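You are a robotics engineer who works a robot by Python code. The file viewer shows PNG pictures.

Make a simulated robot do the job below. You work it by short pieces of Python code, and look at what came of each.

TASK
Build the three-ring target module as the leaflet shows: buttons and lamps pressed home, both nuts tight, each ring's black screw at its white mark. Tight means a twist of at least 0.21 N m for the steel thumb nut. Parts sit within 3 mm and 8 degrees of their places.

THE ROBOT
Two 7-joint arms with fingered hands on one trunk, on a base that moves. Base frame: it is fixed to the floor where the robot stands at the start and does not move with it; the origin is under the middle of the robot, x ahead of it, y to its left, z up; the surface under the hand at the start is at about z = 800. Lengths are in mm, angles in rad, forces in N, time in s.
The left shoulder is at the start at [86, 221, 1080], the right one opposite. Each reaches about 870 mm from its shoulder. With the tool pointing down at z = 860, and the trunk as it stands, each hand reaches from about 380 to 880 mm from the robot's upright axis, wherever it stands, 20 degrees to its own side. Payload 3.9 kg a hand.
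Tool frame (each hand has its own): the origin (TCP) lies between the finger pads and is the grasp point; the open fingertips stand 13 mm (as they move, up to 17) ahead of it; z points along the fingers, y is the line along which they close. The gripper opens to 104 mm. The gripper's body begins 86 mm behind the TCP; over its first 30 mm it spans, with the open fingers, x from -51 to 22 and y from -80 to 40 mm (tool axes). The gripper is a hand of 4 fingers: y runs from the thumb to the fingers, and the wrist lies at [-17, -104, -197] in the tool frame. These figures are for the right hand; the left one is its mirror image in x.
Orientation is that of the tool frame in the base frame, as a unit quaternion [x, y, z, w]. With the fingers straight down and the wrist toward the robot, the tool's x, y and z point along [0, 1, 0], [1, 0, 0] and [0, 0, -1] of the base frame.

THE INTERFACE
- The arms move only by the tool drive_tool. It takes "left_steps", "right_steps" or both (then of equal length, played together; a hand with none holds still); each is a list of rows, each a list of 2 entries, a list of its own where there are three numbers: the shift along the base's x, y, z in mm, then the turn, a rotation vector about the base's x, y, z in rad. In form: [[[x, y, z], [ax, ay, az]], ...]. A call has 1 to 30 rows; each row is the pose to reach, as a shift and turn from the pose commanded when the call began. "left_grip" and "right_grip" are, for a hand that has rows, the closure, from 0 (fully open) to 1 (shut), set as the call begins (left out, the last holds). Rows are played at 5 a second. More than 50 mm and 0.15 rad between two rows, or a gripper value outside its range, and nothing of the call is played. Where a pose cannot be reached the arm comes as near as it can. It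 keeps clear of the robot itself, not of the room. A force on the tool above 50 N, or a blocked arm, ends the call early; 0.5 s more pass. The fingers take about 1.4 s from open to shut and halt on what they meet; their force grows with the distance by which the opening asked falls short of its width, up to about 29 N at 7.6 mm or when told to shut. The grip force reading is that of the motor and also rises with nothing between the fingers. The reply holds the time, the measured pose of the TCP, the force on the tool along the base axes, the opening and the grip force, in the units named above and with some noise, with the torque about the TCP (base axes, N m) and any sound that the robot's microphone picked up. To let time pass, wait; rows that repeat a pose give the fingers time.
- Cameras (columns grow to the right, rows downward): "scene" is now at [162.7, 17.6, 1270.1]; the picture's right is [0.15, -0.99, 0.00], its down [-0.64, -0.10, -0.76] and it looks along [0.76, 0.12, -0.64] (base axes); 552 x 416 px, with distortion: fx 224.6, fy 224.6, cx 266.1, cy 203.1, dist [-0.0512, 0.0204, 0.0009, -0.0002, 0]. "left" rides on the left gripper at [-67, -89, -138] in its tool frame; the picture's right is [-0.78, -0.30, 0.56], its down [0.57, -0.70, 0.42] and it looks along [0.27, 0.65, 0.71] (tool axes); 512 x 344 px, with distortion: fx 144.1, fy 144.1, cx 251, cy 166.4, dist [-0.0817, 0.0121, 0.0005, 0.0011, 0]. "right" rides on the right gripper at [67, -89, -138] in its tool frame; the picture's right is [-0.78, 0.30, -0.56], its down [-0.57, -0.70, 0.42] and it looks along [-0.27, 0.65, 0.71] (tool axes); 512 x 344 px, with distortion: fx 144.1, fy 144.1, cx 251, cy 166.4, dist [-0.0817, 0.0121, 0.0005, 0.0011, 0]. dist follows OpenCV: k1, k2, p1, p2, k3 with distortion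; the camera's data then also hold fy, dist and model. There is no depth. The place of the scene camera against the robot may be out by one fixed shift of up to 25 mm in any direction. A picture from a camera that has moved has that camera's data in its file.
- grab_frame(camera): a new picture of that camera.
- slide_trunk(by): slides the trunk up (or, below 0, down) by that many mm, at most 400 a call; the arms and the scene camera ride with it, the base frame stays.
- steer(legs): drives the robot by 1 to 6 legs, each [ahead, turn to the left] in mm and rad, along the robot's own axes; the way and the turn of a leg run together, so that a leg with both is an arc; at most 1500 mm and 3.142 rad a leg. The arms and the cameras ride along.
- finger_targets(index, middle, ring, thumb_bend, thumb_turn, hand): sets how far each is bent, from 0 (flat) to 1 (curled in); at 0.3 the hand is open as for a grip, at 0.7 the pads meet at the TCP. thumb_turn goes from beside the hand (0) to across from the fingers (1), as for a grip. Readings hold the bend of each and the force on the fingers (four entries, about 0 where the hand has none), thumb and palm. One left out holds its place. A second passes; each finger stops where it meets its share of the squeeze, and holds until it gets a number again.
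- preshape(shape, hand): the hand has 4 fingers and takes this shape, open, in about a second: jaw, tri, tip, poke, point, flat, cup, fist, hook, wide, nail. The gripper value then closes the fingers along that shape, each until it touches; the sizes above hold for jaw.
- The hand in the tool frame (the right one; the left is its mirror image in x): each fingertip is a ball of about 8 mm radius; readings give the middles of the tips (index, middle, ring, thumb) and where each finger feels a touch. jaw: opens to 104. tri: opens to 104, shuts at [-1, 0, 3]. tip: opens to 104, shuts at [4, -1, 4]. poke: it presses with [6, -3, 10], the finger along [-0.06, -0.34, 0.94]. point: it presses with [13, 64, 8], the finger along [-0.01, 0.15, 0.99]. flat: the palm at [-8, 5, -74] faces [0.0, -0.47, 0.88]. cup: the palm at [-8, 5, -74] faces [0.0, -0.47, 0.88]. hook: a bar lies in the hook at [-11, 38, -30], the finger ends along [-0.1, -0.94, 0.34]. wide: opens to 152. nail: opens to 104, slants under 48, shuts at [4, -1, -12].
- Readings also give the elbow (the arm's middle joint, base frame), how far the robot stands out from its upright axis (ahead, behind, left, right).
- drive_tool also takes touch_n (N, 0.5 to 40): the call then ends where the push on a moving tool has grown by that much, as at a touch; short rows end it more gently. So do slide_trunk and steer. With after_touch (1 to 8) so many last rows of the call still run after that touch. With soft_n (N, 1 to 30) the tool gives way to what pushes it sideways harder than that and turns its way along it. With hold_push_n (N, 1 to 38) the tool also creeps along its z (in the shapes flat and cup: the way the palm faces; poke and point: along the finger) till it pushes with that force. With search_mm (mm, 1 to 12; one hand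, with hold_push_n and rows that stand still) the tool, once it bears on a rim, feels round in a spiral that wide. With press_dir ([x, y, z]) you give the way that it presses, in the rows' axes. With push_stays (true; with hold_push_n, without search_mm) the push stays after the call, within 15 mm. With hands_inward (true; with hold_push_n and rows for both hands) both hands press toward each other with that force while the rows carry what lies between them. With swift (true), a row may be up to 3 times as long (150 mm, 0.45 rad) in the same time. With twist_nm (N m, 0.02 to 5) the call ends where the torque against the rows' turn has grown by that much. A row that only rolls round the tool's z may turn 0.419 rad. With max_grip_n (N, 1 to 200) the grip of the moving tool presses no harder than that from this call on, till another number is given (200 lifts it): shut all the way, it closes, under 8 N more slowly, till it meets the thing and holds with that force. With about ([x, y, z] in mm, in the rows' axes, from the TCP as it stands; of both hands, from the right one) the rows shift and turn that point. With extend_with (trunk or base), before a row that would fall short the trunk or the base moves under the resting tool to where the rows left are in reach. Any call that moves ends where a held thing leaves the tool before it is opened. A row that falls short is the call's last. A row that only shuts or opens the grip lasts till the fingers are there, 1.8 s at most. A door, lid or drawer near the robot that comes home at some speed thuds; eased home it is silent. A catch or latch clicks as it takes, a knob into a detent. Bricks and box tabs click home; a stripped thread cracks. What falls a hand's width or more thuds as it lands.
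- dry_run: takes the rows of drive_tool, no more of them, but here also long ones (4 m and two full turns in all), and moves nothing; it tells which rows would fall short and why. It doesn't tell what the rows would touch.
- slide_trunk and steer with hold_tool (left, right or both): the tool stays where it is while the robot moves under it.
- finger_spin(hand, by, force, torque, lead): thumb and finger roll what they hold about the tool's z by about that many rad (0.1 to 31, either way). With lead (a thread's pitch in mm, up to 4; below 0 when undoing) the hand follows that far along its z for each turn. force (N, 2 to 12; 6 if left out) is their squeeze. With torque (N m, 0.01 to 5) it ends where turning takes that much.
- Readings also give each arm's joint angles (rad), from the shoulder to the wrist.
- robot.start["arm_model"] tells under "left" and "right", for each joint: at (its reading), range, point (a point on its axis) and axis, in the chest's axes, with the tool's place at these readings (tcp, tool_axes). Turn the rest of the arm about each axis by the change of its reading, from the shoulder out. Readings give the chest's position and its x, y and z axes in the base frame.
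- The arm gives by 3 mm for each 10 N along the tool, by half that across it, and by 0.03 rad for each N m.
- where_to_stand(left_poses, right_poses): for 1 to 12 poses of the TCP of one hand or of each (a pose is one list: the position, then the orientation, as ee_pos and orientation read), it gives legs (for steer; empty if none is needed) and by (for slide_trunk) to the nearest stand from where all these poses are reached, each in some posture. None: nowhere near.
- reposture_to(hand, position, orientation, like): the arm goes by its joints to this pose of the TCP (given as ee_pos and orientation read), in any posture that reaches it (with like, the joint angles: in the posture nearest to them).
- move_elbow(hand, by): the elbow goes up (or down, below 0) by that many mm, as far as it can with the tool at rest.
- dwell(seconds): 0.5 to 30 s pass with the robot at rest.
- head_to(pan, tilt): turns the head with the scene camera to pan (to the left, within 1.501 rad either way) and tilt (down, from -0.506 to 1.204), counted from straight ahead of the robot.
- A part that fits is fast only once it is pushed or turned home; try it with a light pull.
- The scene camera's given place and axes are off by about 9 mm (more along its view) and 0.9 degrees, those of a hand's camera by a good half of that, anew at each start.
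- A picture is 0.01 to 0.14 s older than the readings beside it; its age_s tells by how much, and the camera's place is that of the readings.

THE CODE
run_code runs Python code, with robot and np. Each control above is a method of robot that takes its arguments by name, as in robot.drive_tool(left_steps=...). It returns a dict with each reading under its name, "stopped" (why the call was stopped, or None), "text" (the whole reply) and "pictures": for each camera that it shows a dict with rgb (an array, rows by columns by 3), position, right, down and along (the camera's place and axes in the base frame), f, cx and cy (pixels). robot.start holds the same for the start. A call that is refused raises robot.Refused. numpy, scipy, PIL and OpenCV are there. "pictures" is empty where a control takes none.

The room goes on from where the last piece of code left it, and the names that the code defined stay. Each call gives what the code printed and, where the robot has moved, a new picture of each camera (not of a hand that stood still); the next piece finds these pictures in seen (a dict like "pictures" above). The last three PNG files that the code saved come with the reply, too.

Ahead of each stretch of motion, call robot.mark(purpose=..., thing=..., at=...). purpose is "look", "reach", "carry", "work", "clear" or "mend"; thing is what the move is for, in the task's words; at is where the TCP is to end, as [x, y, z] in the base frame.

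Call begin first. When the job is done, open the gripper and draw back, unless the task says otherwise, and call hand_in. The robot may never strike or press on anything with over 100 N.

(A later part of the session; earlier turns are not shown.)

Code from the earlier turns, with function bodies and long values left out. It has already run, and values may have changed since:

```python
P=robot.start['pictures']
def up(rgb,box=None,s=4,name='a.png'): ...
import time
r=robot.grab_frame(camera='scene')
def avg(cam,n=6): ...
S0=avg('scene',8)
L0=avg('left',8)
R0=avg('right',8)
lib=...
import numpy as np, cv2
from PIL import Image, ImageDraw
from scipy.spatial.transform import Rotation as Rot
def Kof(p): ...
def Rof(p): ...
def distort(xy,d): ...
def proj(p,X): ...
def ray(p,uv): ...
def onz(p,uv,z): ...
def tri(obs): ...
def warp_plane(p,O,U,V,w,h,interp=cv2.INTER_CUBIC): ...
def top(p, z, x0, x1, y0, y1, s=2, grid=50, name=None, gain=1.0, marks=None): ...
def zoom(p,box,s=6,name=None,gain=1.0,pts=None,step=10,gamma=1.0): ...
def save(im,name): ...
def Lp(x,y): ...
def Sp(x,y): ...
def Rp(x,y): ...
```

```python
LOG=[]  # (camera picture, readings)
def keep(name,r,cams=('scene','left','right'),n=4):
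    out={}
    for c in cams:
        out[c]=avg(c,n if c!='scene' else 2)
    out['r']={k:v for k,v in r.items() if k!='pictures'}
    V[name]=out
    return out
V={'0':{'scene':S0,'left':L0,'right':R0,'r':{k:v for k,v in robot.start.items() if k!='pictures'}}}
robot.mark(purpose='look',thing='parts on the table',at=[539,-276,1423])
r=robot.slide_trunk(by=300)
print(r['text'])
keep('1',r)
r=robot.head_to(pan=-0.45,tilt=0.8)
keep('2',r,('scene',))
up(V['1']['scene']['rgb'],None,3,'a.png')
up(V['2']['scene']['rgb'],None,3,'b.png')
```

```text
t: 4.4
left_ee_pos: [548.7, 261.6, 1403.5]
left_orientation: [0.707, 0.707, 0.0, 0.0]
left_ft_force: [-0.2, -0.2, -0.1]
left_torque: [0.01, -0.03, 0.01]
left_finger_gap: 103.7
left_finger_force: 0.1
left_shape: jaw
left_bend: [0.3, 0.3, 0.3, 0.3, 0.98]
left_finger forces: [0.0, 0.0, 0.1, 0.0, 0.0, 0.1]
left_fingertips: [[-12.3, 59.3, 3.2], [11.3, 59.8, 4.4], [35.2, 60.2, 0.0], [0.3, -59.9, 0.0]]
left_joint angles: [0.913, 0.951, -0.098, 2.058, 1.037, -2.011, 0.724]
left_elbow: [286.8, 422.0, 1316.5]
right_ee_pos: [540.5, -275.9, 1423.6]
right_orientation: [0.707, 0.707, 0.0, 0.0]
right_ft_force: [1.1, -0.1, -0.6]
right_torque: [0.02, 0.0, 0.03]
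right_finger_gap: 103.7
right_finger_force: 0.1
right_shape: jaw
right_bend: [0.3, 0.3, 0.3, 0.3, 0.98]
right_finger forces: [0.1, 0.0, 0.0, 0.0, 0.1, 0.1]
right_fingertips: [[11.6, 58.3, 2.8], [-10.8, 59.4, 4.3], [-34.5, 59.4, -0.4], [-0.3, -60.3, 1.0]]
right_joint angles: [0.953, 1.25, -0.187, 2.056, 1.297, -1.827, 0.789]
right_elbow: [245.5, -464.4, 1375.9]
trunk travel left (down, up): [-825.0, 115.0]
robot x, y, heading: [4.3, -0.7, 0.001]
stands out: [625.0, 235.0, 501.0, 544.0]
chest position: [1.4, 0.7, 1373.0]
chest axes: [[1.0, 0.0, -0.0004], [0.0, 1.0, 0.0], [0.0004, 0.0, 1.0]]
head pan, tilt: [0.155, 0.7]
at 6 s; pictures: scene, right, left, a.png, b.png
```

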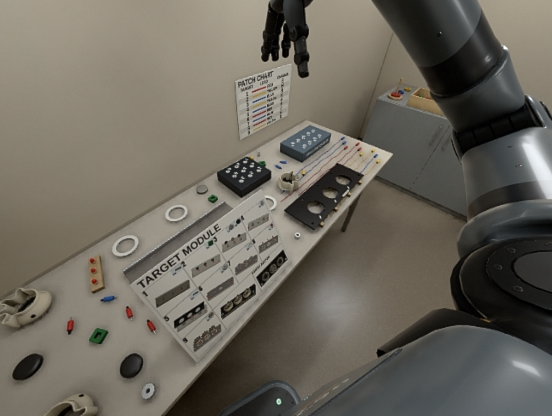

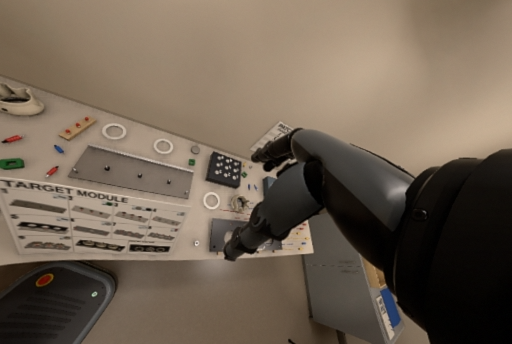

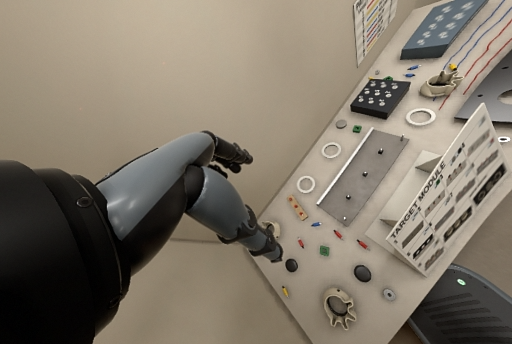

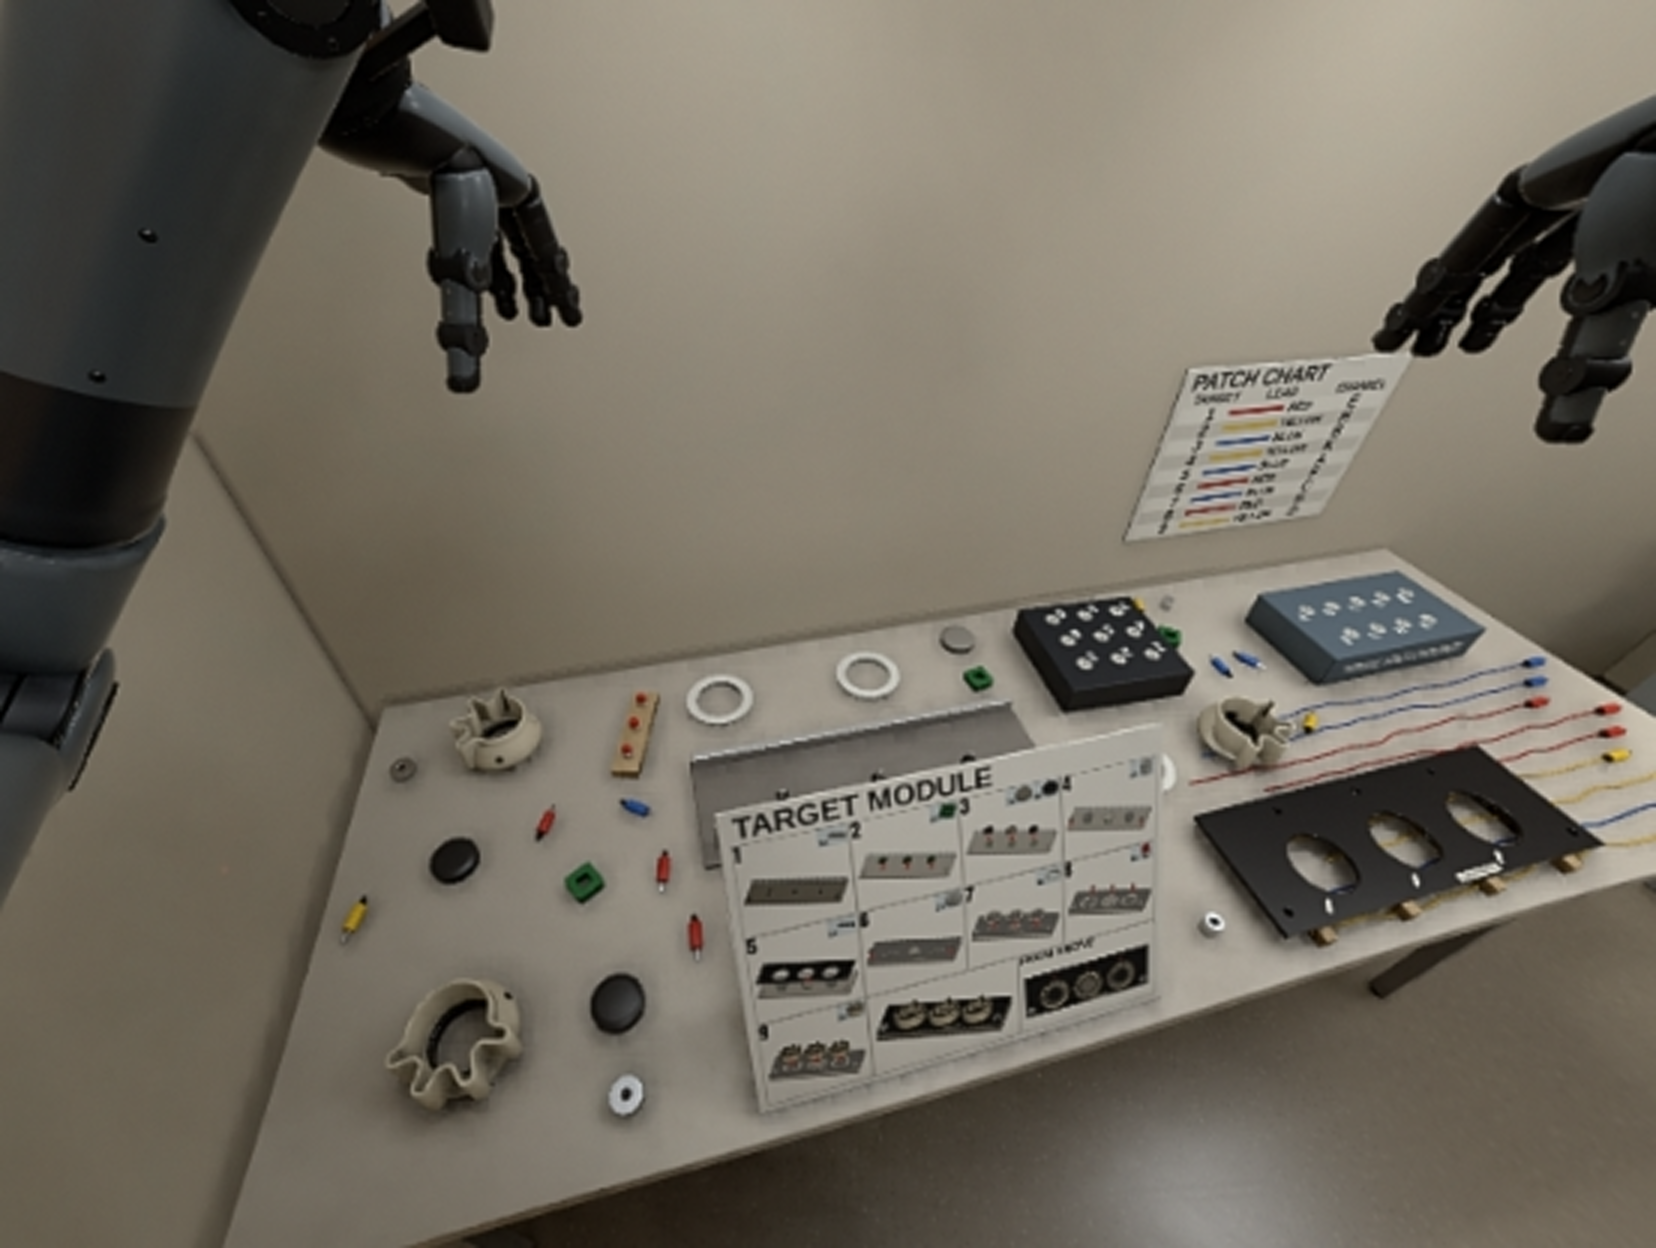

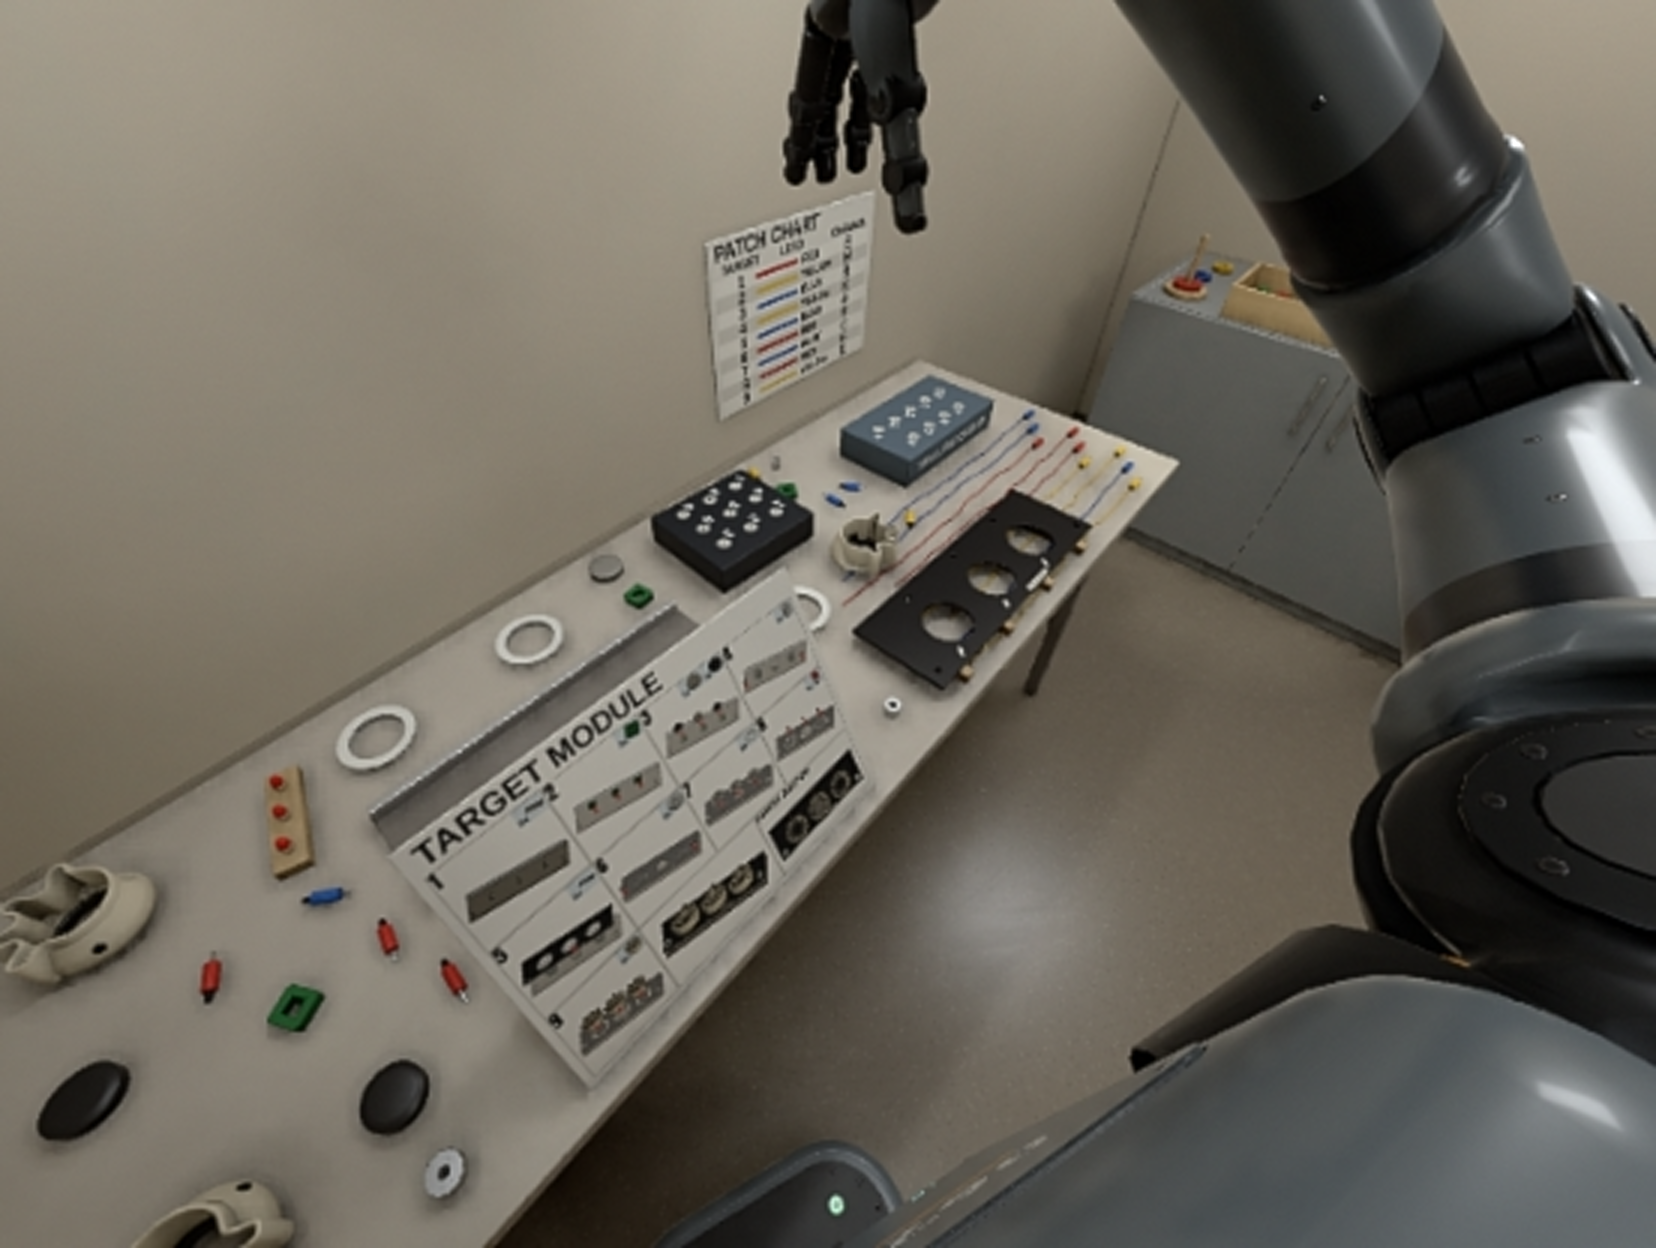

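```python
for i in range(3):
    r=robot.grab_frame(camera='left'); p=r['pictures']['left']; print(p['position'],p['along'].tolist(),p['age_s'])
for c in ('scene','left','right'): print(V['1'][c]['position'],V['1'][c]['along'].tolist())
print(V['2']['scene']['position'])
zoom(V['1']['left'],(255,0,512,344),5,'a.png',gain=1.2)
zoom(V['1']['right'],(0,70,320,280),5,'b.png',gain=1.2)
zoom(V['1']['scene'],(320,170,552,340),7,'c.png',gain=1.2)
```

```text
[ 459.1  193.  1542.1] [0.6476, 0.2641, -0.7148] 0.049
[ 459.1  193.  1542.1] [0.6476, 0.2641, -0.7148] 0.049
[ 459.1  193.  1542.1] [0.6476, 0.2641, -0.7148] 0.049
[ 163.1   17.6 1571. ] [0.7554, 0.1182, -0.6445]
[ 459.4  193.  1541.7] [0.6476, 0.2641, -0.7148]
[ 450.7 -209.5 1560.8] [0.6481, -0.2646, -0.7141]
[ 146.8  -46.5 1560.2]
at 6 s; pictures: a.png, b.png, c.png
```

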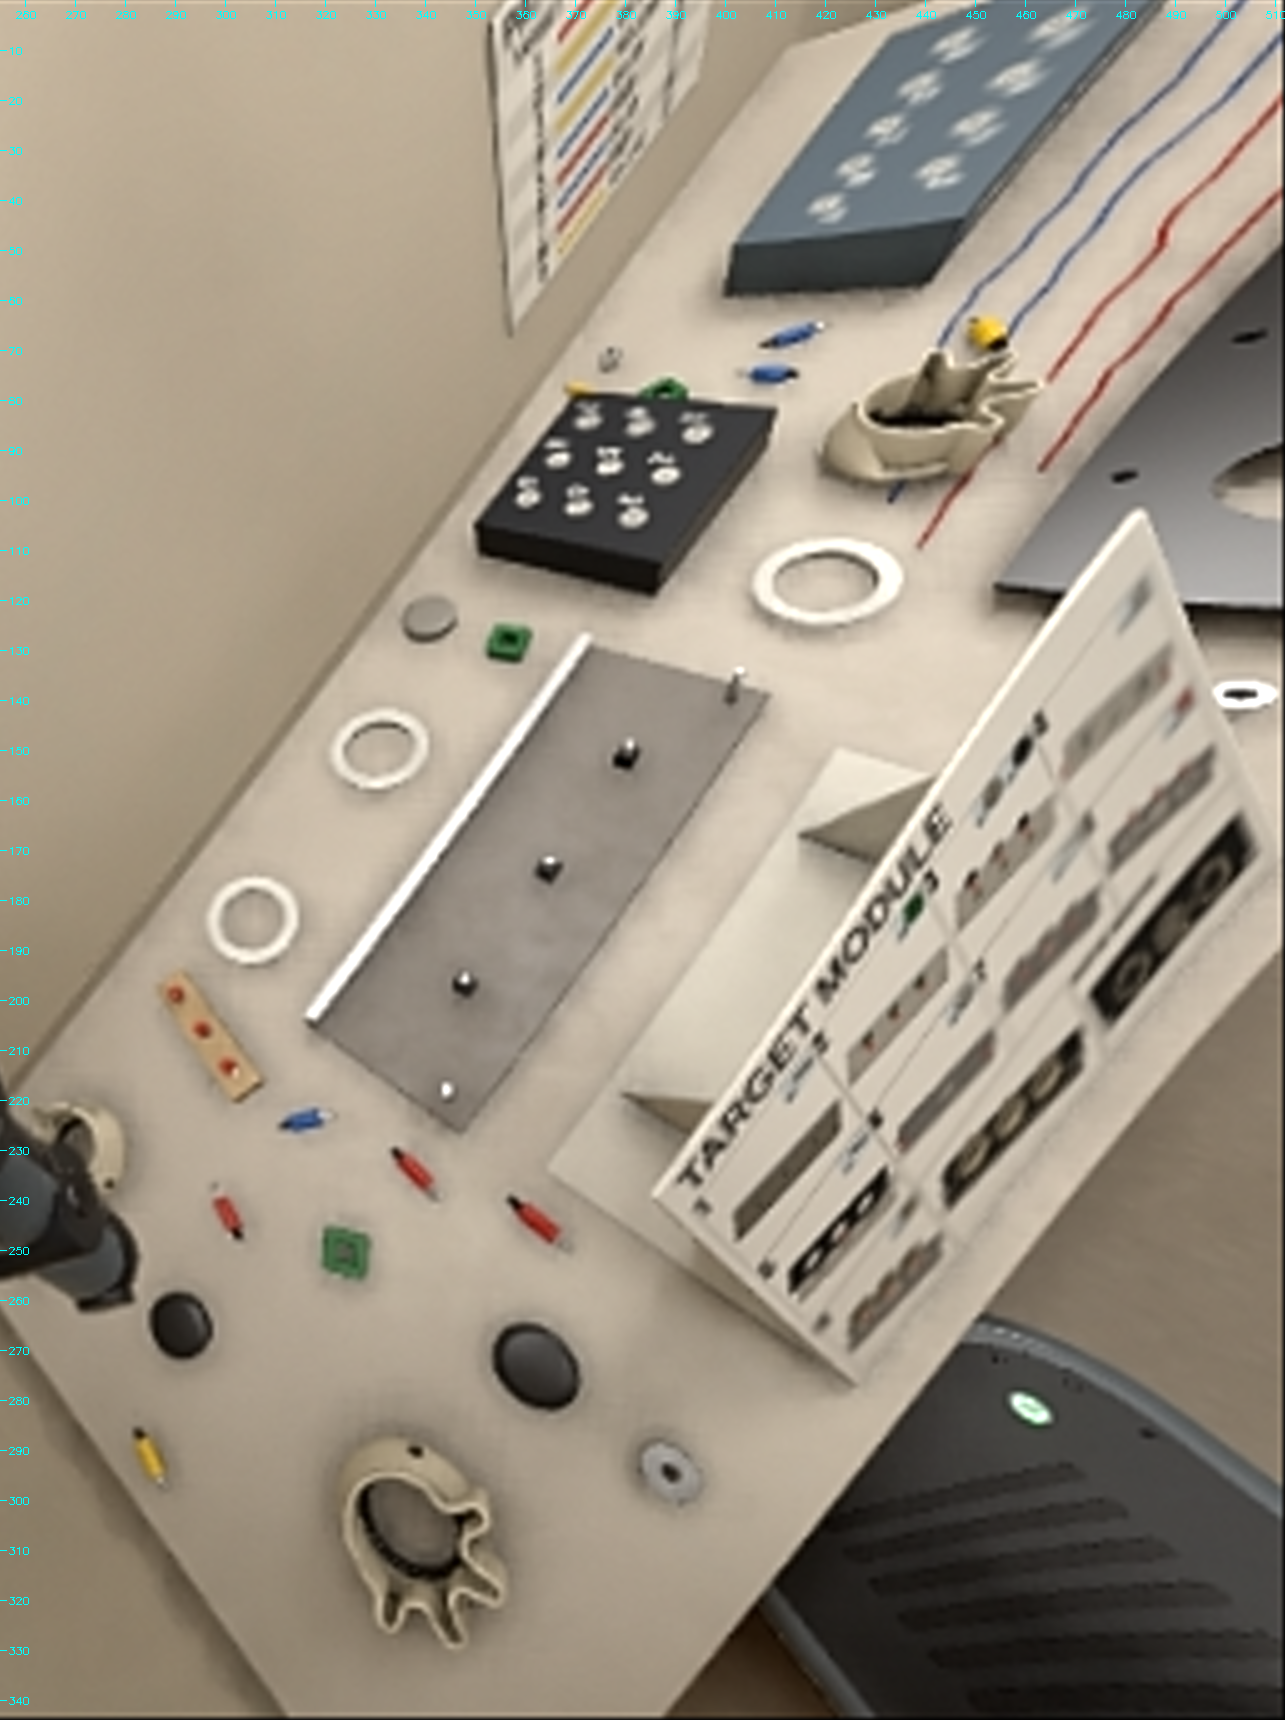

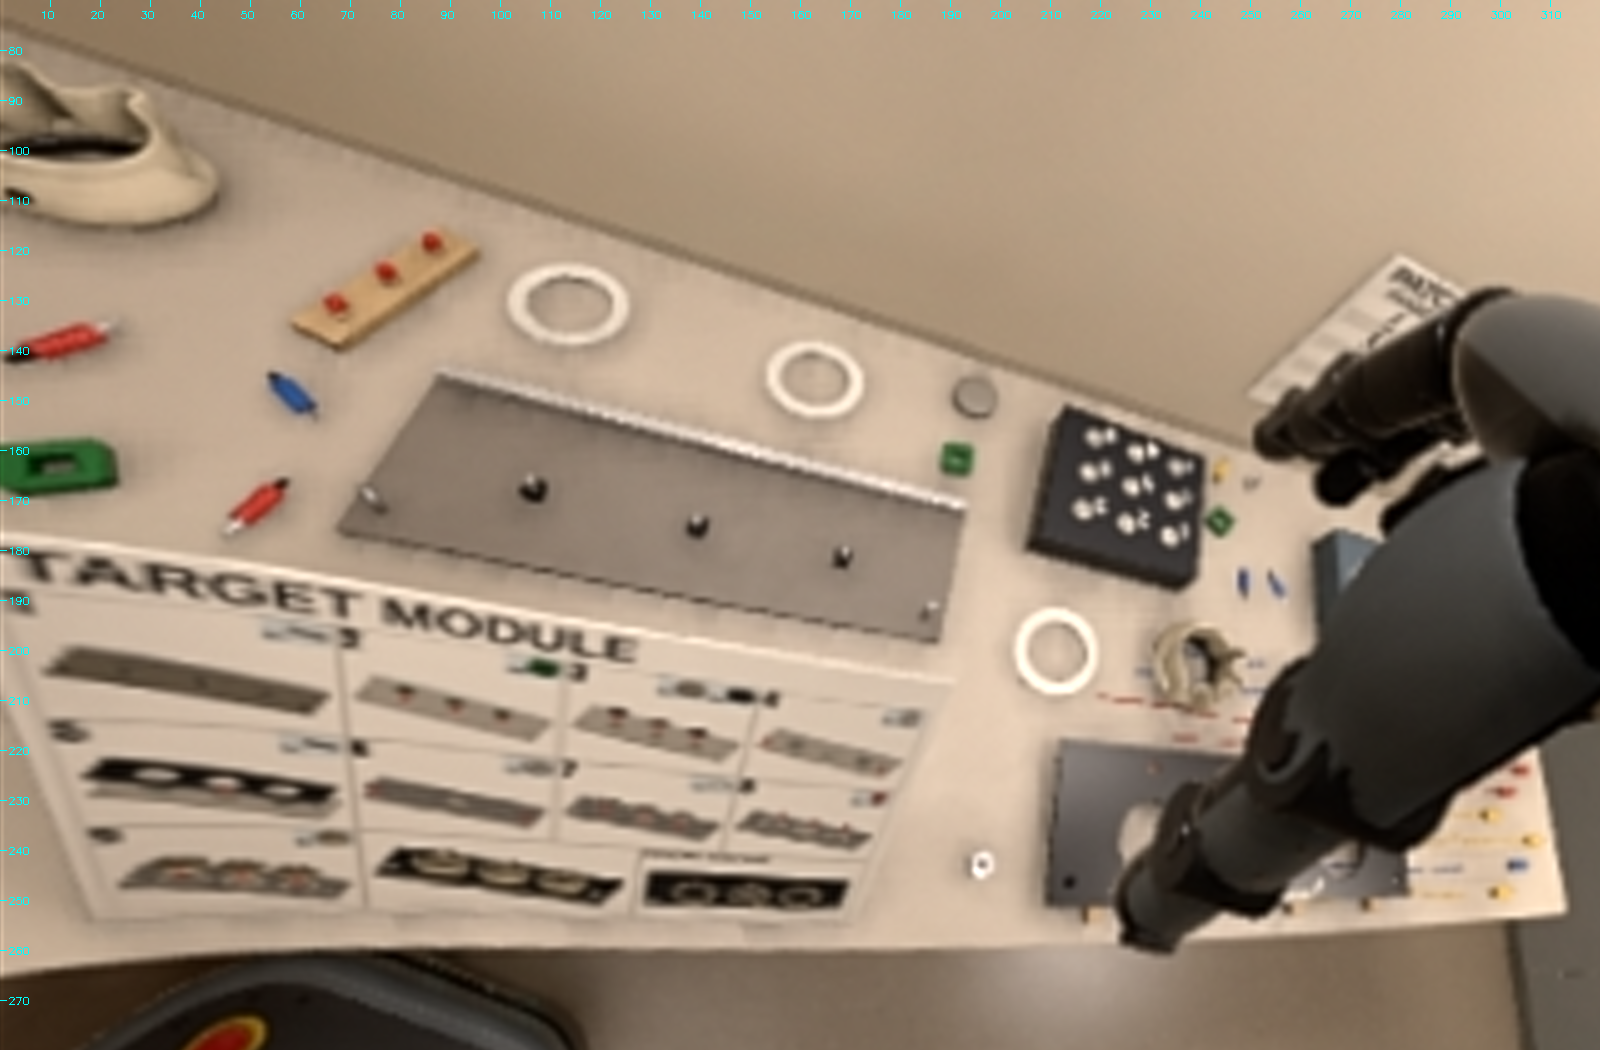

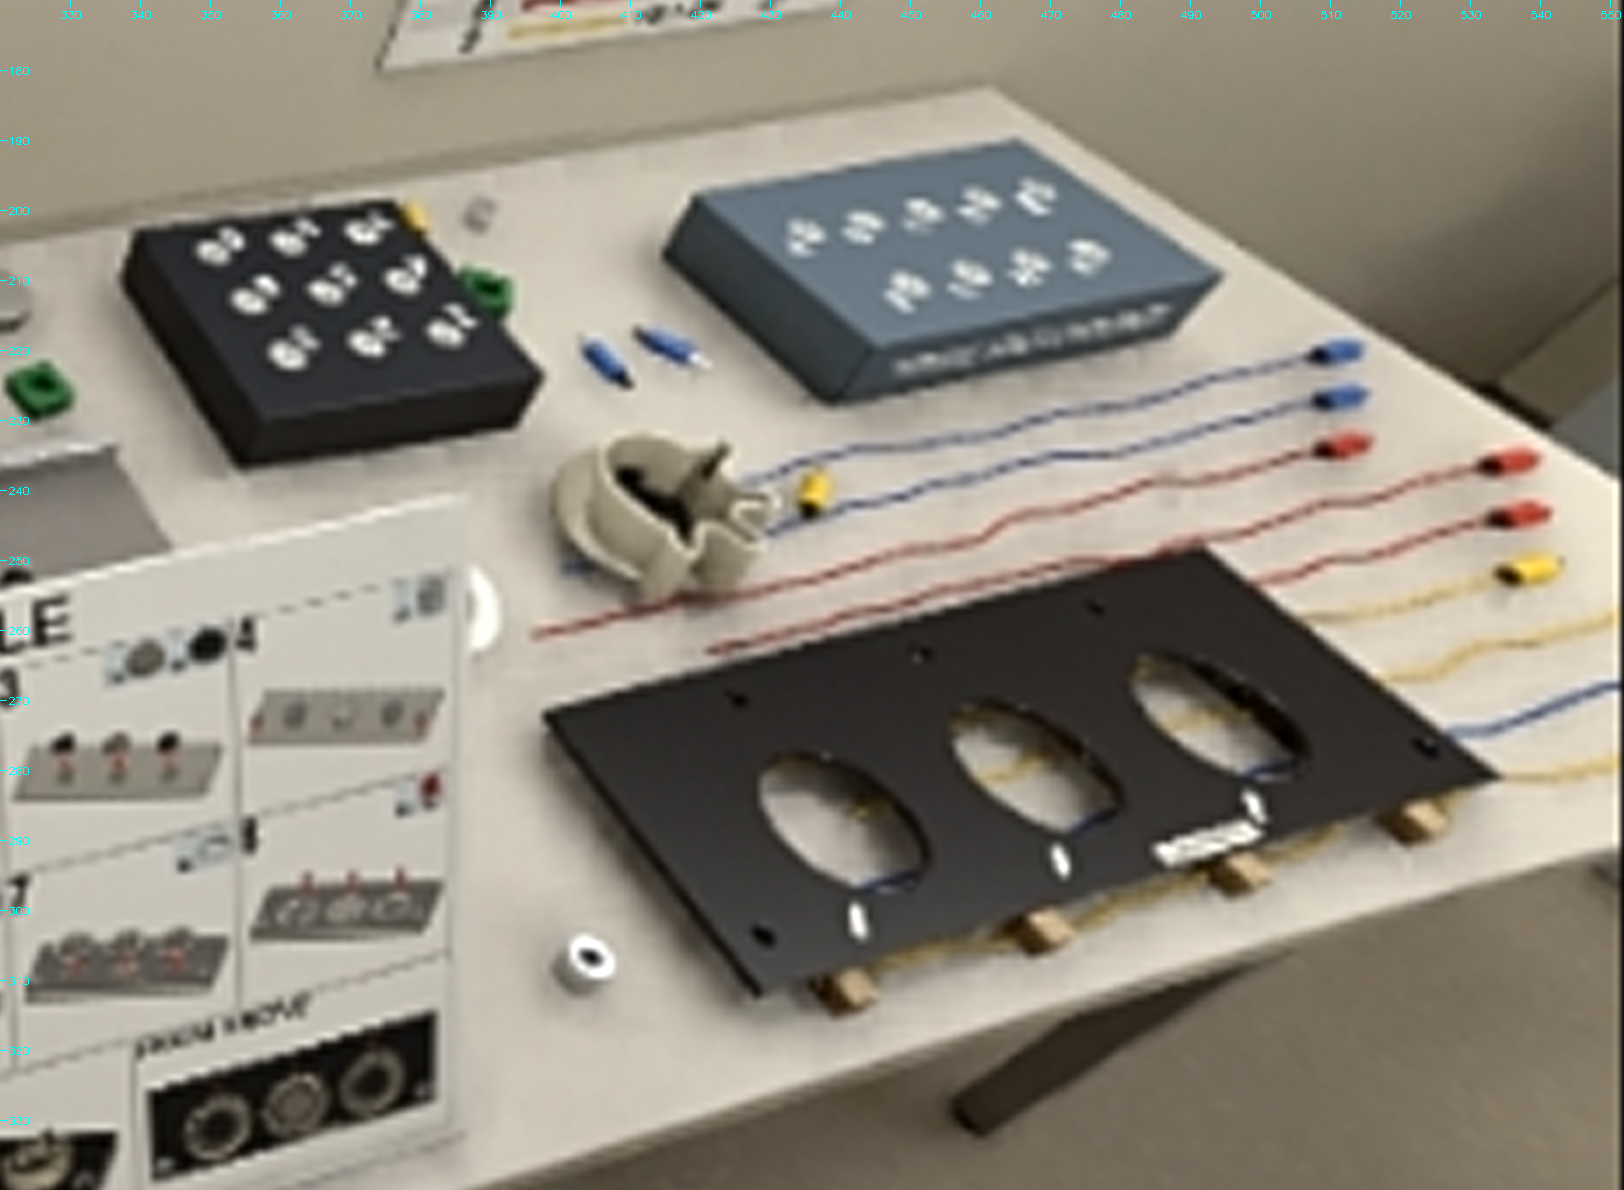

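```python
from scipy.optimize import least_squares
OBS=[]  # (view,cam,name,uv,weight)
def add(view,cam,conv,w=1.0,**pts):
    for k,v in pts.items(): OBS.append((view,cam,k,np.array(conv(*v),float),w))
Z=lambda x0,y0,s:(lambda x,y:(x0+x/s,y0+y/s))
add('1','left',Z(255,0,5),green1=(345,1251),green2=(510,639),grey=(430,617),wr1=(253,920),wr2=(380,748),wr3=(829,582),lamp3=(176,994),lamp2=(202,1029),lamp1=(229,1066),blueA=(304,1120),redB=(413,1170),redC=(535,1224),redA=(228,1214),btn1=(181,1325),btn2=(537,1366),yellow=(149,1456),nut1=(671,1473),leafTL=(656,1194),leafTR=(1140,511),leafBL=(853,1384),plFL=(461,1132),plFR=(771,694),blueD=(770,374),blueE=(793,335),sp2=(610,358),sp1=(1241,694),cvBL=(995,587),patBL=(511,335),tbBR=(790,44),bbTFL=(655,564),bbTBL=(476,523),bbTFR=(778,409),blTFL=(962,217),blTBL=(733,243),stud1=(446,1089),stud2=(739,672),sw1=(465,977),sw2=(551,860),sw3=(630,744))
add('1','right',Z(0,70,5),green1=(55,463),green2=(958,456),green3=(1219,521),grey=(975,396),wr1=(568,304),wr2=(815,379),wr3=(1056,651),lamp1=(336,302),lamp2=(386,271),lamp3=(431,241),blueA=(291,394),redB=(259,503),redA=(67,341),leafTR=(955,681),leafBL=(90,920),leafBR=(855,918),plFL=(337,529),plFR=(938,643),blueD=(1244,580),blueE=(1276,583),sp2=(1252,482),sp1=(982,864),cvBL=(1059,740),cvFL=(1046,905),tbFR=(1567,912),patTL=(1400,254),patBL=(1249,395),stud1=(366,491),stud2=(932,607),sw1=(531,480),sw2=(696,519),sw3=(844,550),bbTBL=(1065,407))
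add('1','scene',Sp,green1=(585,878),green2=(978,676),green3=(1170,634),grey=(957,638),wr1=(720,699),wr2=(868,675),lamp1=(626,749),lamp2=(634,722),lamp3=(641,698),blueA=(636,808),redA=(547,821),redB=(663,870),redC=(696,935),btn1=(455,860),btn2=(618,1002),yellow=(355,915),nut1=(626,1094),nut2=(402,768),leafTL=(715,814),leafTR=(1161,722),leafBL=(760,1112),leafBR=(1160,999),sp1=(1213,921),sp2=(1166,602),blueD=(1219,664),blueE=(1246,659),cvBL=(1193,816),cvFL=(1284,938),cvBR=(1476,745),cvFR=(1602,844),patTL=(1187,368),patBL=(1124,542),tbBR=(1384,548),tbBL=(385,706))
add('1','scene',Z(320,170,7),bbTFL=(264,424),bbTBL=(138,230),bbTFR=(543,377),blTFL=(873,345),blTBL=(696,198))
add('2','scene',Sp,green1=(297,1003),green2=(639,593),green3=(788,488),grey=(606,566),wr1=(376,737),wr2=(530,639),lamp1=(283,843),lamp2=(280,811),lamp3=(276,781),blueA=(326,896),redA=(211,974),redB=(388,938),redC=(454,978),btn1=(84,1099),btn2=(394,1096),nut1=(444,1171),leafTL=(390,853),leafTR=(786,568),leafBL=(592,1087),leafBR=(875,782),sp1=(893,705),sp2=(775,462),blueD=(834,499),blueE=(850,486),cvBL=(852,631),cvFL=(943,689),cvBR=(1015,489),cvFR=(1093,523),patTL=(705,241),patBL=(722,420),tbBR=(920,360),tbFR=(1179,461))
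add('0','scene',Sp,green1=(514,703),btn1=(346,682),btn2=(546,843),yellow=(202,746),lamp1=(582,566),lamp3=(603,518),leafTL=(677,487),leafTR=(1327,422),leafBR=(1308,845),lamp2=(594,540),blueA=(591,630),redA=(472,643),redB=(621,692),redC=(659,763),nut1=(548,957),nut2=(295,591),leafBL=(749,984),sp1=(1367,749),cvBL=(1319,638),cvFL=(1472,771),patTL=(1287,109),patBL=(1189,369),tbBL=(287,533))
add('0','left',Lp,green1=(499,1015),btn1=(303,1098),btn2=(750,1183),yellow=(259,1260),lamp1=(372,791),lamp3=(324,714),green2=(696,317),grey=(611,311),wr1=(414,631),wr2=(556,443),leafTL=(1050,908),blueA=(459,852),redB=(587,910),redC=(751,978),lamp2=(347,749),nut2=(149,1015),plFL=(647,860),plFR=(1025,314),wr3=(1117,175),stud1=(625,801),stud2=(990,277),sw1=(651,664),sw2=(755,518),sw3=(847,383),bbTFL=(870,193),bbTBL=(659,203))
add('0','right',Rp,lamp1=(30,93),lamp3=(224,76),green2=(841,395),grey=(856,340),wr1=(409,188),wr2=(688,300),leafTR=(935,548),leafBR=(745,918),wr3=(954,604),sp1=(896,843),lamp2=(141,88),patTL=(1320,179),patBL=(1120,367),cvBL=(970,698))
CAL={'scene':np.zeros(9),'left':np.zeros(6),'right':np.zeros(6)}
def cal(p,cam,c=None):
    c=CAL[cam] if c is None else c
    q=dict(p); R=Rof(p)
    pos=p['position']+c[3:6]@R
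    if cam=='scene':
        h=p.get('heading',0.0); pos=pos+Rot.from_rotvec([0,0,h]).apply(c[6:9])
    R2=Rot.from_rotvec(c[:3]).as_matrix()@R
    q['position']=pos;q['right'],q['down'],q['along']=R2
    return q
PT={}
def BA(verbose=True):
    names=sorted({o[2] for o in OBS if sum(1 for q in OBS if q[2]==o[2])>1})
    X0=np.array([PT[n] if n in PT else tri([(cal(V[o[0]][o[1]],o[1]),o[3]) for o in OBS if o[2]==n])[0] for n in names])
    groups={}
    for o in OBS:
        if o[2] in names: groups.setdefault((o[0],o[1]),[]).append(o)
    G=[(k,np.array([names.index(o[2]) for o in g]),np.array([o[3] for o in g]),np.array([o[4] for o in g])) for k,g in groups.items()]
    def f(x):
        c={'scene':x[:9],'left':x[9:15],'right':x[15:21]}; X=x[21:].reshape(-1,3); res=[]
        for (v,cam),idx,uv,w in G:
            res.append(((proj(cal(V[v][cam],cam,c[cam]),X[idx])-uv)*w[:,None]/0.35).ravel())
        res.append(x[:9]/np.array([.012]*3+[5,5,8]+[14]*3)); res.append(x[9:15]/np.array([.007]*3+[3,3,4]));res.append(x[15:21]/np.array([.007]*3+[3,3,4]))
        return np.concatenate(res)
    x0=np.concatenate([CAL['scene'],CAL['left'],CAL['right'],X0.ravel()])
    sc=np.ones(len(x0)); sc[[0,1,2,9,10,11,15,16,17]]=0.002
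    s=least_squares(f,x0,loss='soft_l1',f_scale=1.5,x_scale=sc)
    x=s.x; CAL.update(scene=x[:9],left=x[9:15],right=x[15:21])
    for n,X in zip(names,x[21:].reshape(-1,3)): PT[n]=X
    if verbose:
        for k in CAL: print(k,np.degrees(CAL[k][:3]).round(2).tolist(),CAL[k][3:])
        for (v,cam),idx,uv,w in G:
            e=proj(cal(V[v][cam],cam),x[21:].reshape(-1,3)[idx])-uv
            n=np.linalg.norm(e,axis=1); print(v,cam,'rms %.2f'%np.sqrt((n**2).mean()),[(names[i],e[j].round(1).tolist()) for j,i in enumerate(idx) if n[j]>1.2])
    return s
s=BA()
for n,X in PT.items(): print(n,X)
```

```text
scene [0.33, -0.94, 0.17] [ -2.5   2.    1.3 -11.2   8.8 -22.9]
left [0.36, 0.12, -0.24] [-4.7  1.4  0.8]
right [-0.09, 0.07, -0.2] [3.7 2.3 2.3]
1 left rms 0.38 [('leafTL', [-1.3, -0.2])]
1 right rms 0.38 []
1 scene rms 0.33 []
2 scene rms 0.38 []
0 scene rms 0.42 []
0 left rms 0.26 []
0 right rms 0.37 []
bbTBL [1011.3 -210.8  854.4]
bbTFL [ 850.5 -272.   848.3]
bbTFR [ 907.5 -452.9  855.2]
blTBL [1113.1 -619.7  857.6]
blTFL [ 960.  -670.8  865.1]
blueA [597.6 291.6 808.5]
blueD [ 977.  -528.3  813.2]
blueE [ 997.8 -575.1  814.6]
btn1 [494.  480.2 810.8]
btn2 [374.5 236.2 813.2]
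cvBL [ 675.6 -396.7  826.7]
cvBR [ 871.6 -854.4  806.1]
cvFL [ 536.8 -458.5  819.8]
cvFR [ 717.3 -895.6  819.9]
green1 [492.4 315.8 816. ]
green2 [ 893.  -146.6  813.7]
green3 [1021.6 -458.9  828.7]
grey [ 974.8 -117.6  813.2]
lamp1 [667.1 324.7 831.4]
lamp2 [712.4 329.4 831. ]
lamp3 [758.1 335.9 829.8]
leafBL [306.4  77.7 807.7]
leafBR [ 463.  -314.3  799.9]
leafTL [ 446.5  134.2 1065.9]
leafTR [ 601.3 -255.2 1066.3]
nut1 [299.  200.7 818.7]
nut2 [602.4 616.1 812. ]
patBL [1174.8 -397.9  897. ]
patTL [1171.  -393.8 1202.8]
plFL [532.6 184.7 810.6]
plFR [ 704.3 -244.6  810.9]
redA [559.6 393.8 811.2]
redB [523.5 234.2 808.4]
redC [453.1 176.9 813.1]
sp1 [ 543.9 -383.4  822.8]
sp2 [1124.8 -483.6  814.9]
stud1 [560.5 175.7 848.6]
stud2 [ 717.4 -219.2  854.5]
sw1 [629.3 108.1 841.4]
sw2 [674.4  -7.6 843.5]
sw3 [ 721.4 -122.7  843.1]
tbBL [701.4 707.5 808.4]
tbBR [1393.  -988.4  802.7]
tbFR [  810.6 -1222.1   802.8]
wr1 [788.2 229.7 812.5]
wr2 [873.5  20.7 811.1]
wr3 [ 754.8 -351.2  816.6]
yellow [412.4 553.8 809.3]
at 6 s; pictures: none, as the robot has not moved
```

```python
TH=np.radians(21.8)
RT=Rot.from_rotvec([0,0,TH]).as_matrix()   # table -> base
def T2B(X): return np.asarray(X,float)@RT.T
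def B2T(X): return np.asarray(X,float)@RT
def toT(p):
    q=dict(p)
    for k in ('position','right','down','along'): q[k]=B2T(p[k])
    return q
def C(view,cam): return toT(cal(V[view][cam],cam))
for n,X in PT.items(): print(n,B2T(X),end='; ')
top(C('1','scene'),806,280,960,-1450,450,0.85,100,'a.png',1.2)
top(C('0','left'),810,380,950,-680,400,1.5,50,'b.png',1.2)
p=C('0','scene')
TL,TR,BL=B2T(PT['leafTL']),B2T(PT['leafTR']),B2T(PT['leafBL'])
U=(TR-TL)/np.linalg.norm(TR-TL);W=BL-TL;W-=U*(W@U);W/=np.linalg.norm(W)
save(np.clip(warp_plane(p,TL,U/4,W/4,1700,1220).astype(float)*1.3,0,255).astype(np.uint8),'c.png')
```

```text
bbTBL [ 860.7 -571.3  854.4]; bbTFL [ 688.6 -568.4  848.3]; bbTFR [ 674.4 -757.5  855.2]; blTBL [ 803.3 -988.7  857.6]; blTFL [ 642.3 -979.4  865.1]; blueA [663.2  48.8 808.5]; blueD [ 710.9 -853.3  813.2]; blueE [ 712.9 -904.5  814.6]; btn1 [637.  262.4 810.8]; btn2 [435.4  80.2 813.2]; cvBL [ 479.9 -619.2  826.7]; cvBR [  492.  -1117.    806.1]; cvFL [ 328.1 -625.1  819.8]; cvFR [  333.4 -1097.9   819.9]; green1 [574.4 110.4 816. ]; green2 [ 774.7 -467.8  813.7]; green3 [ 778.2 -805.4  828.7]; grey [ 861.4 -471.2  813.2]; lamp1 [740.   53.7 831.4]; lamp2 [783.8  41.3 831. ]; lamp3 [828.6  30.3 829.8]; leafBL [313.4 -41.6 807.7]; leafBR [ 313.1 -463.7  799.9]; leafTL [ 464.4  -41.2 1065.9]; leafTR [ 463.6 -460.2 1066.3]; nut1 [352.1  75.3 818.7]; nut2 [788.2 348.3 812. ]; patBL [ 943.1 -805.7  897. ]; patTL [ 941.  -800.6 1202.8]; plFL [563.1 -26.3 810.6]; plFR [ 563.1 -488.6  810.9]; redA [665.8 157.8 811.2]; redB [573.1  23.  808.4]; redC [486.4  -4.  813.1]; sp1 [ 362.6 -557.9  822.8]; sp2 [ 864.7 -866.7  814.9]; stud1 [585.6 -45.1 848.6]; stud2 [ 584.7 -469.9  854.5]; sw1 [ 624.4 -133.3  841.4]; sw2 [ 623.4 -257.5  843.5]; sw3 [ 624.3 -381.9  843.1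]; tbBL [914.  396.4 808.4]; tbBR [  926.3 -1435.    802.7]; tbFR [  298.8 -1435.8   802.8]; wr1 [817.2 -79.4 812.5]; wr2 [ 818.7 -305.2  811.1]; wr3 [ 570.4 -606.4  816.6]; yellow [588.6 361.1 809.3];
at 6 s; pictures: a.png, b.png, c.png
```

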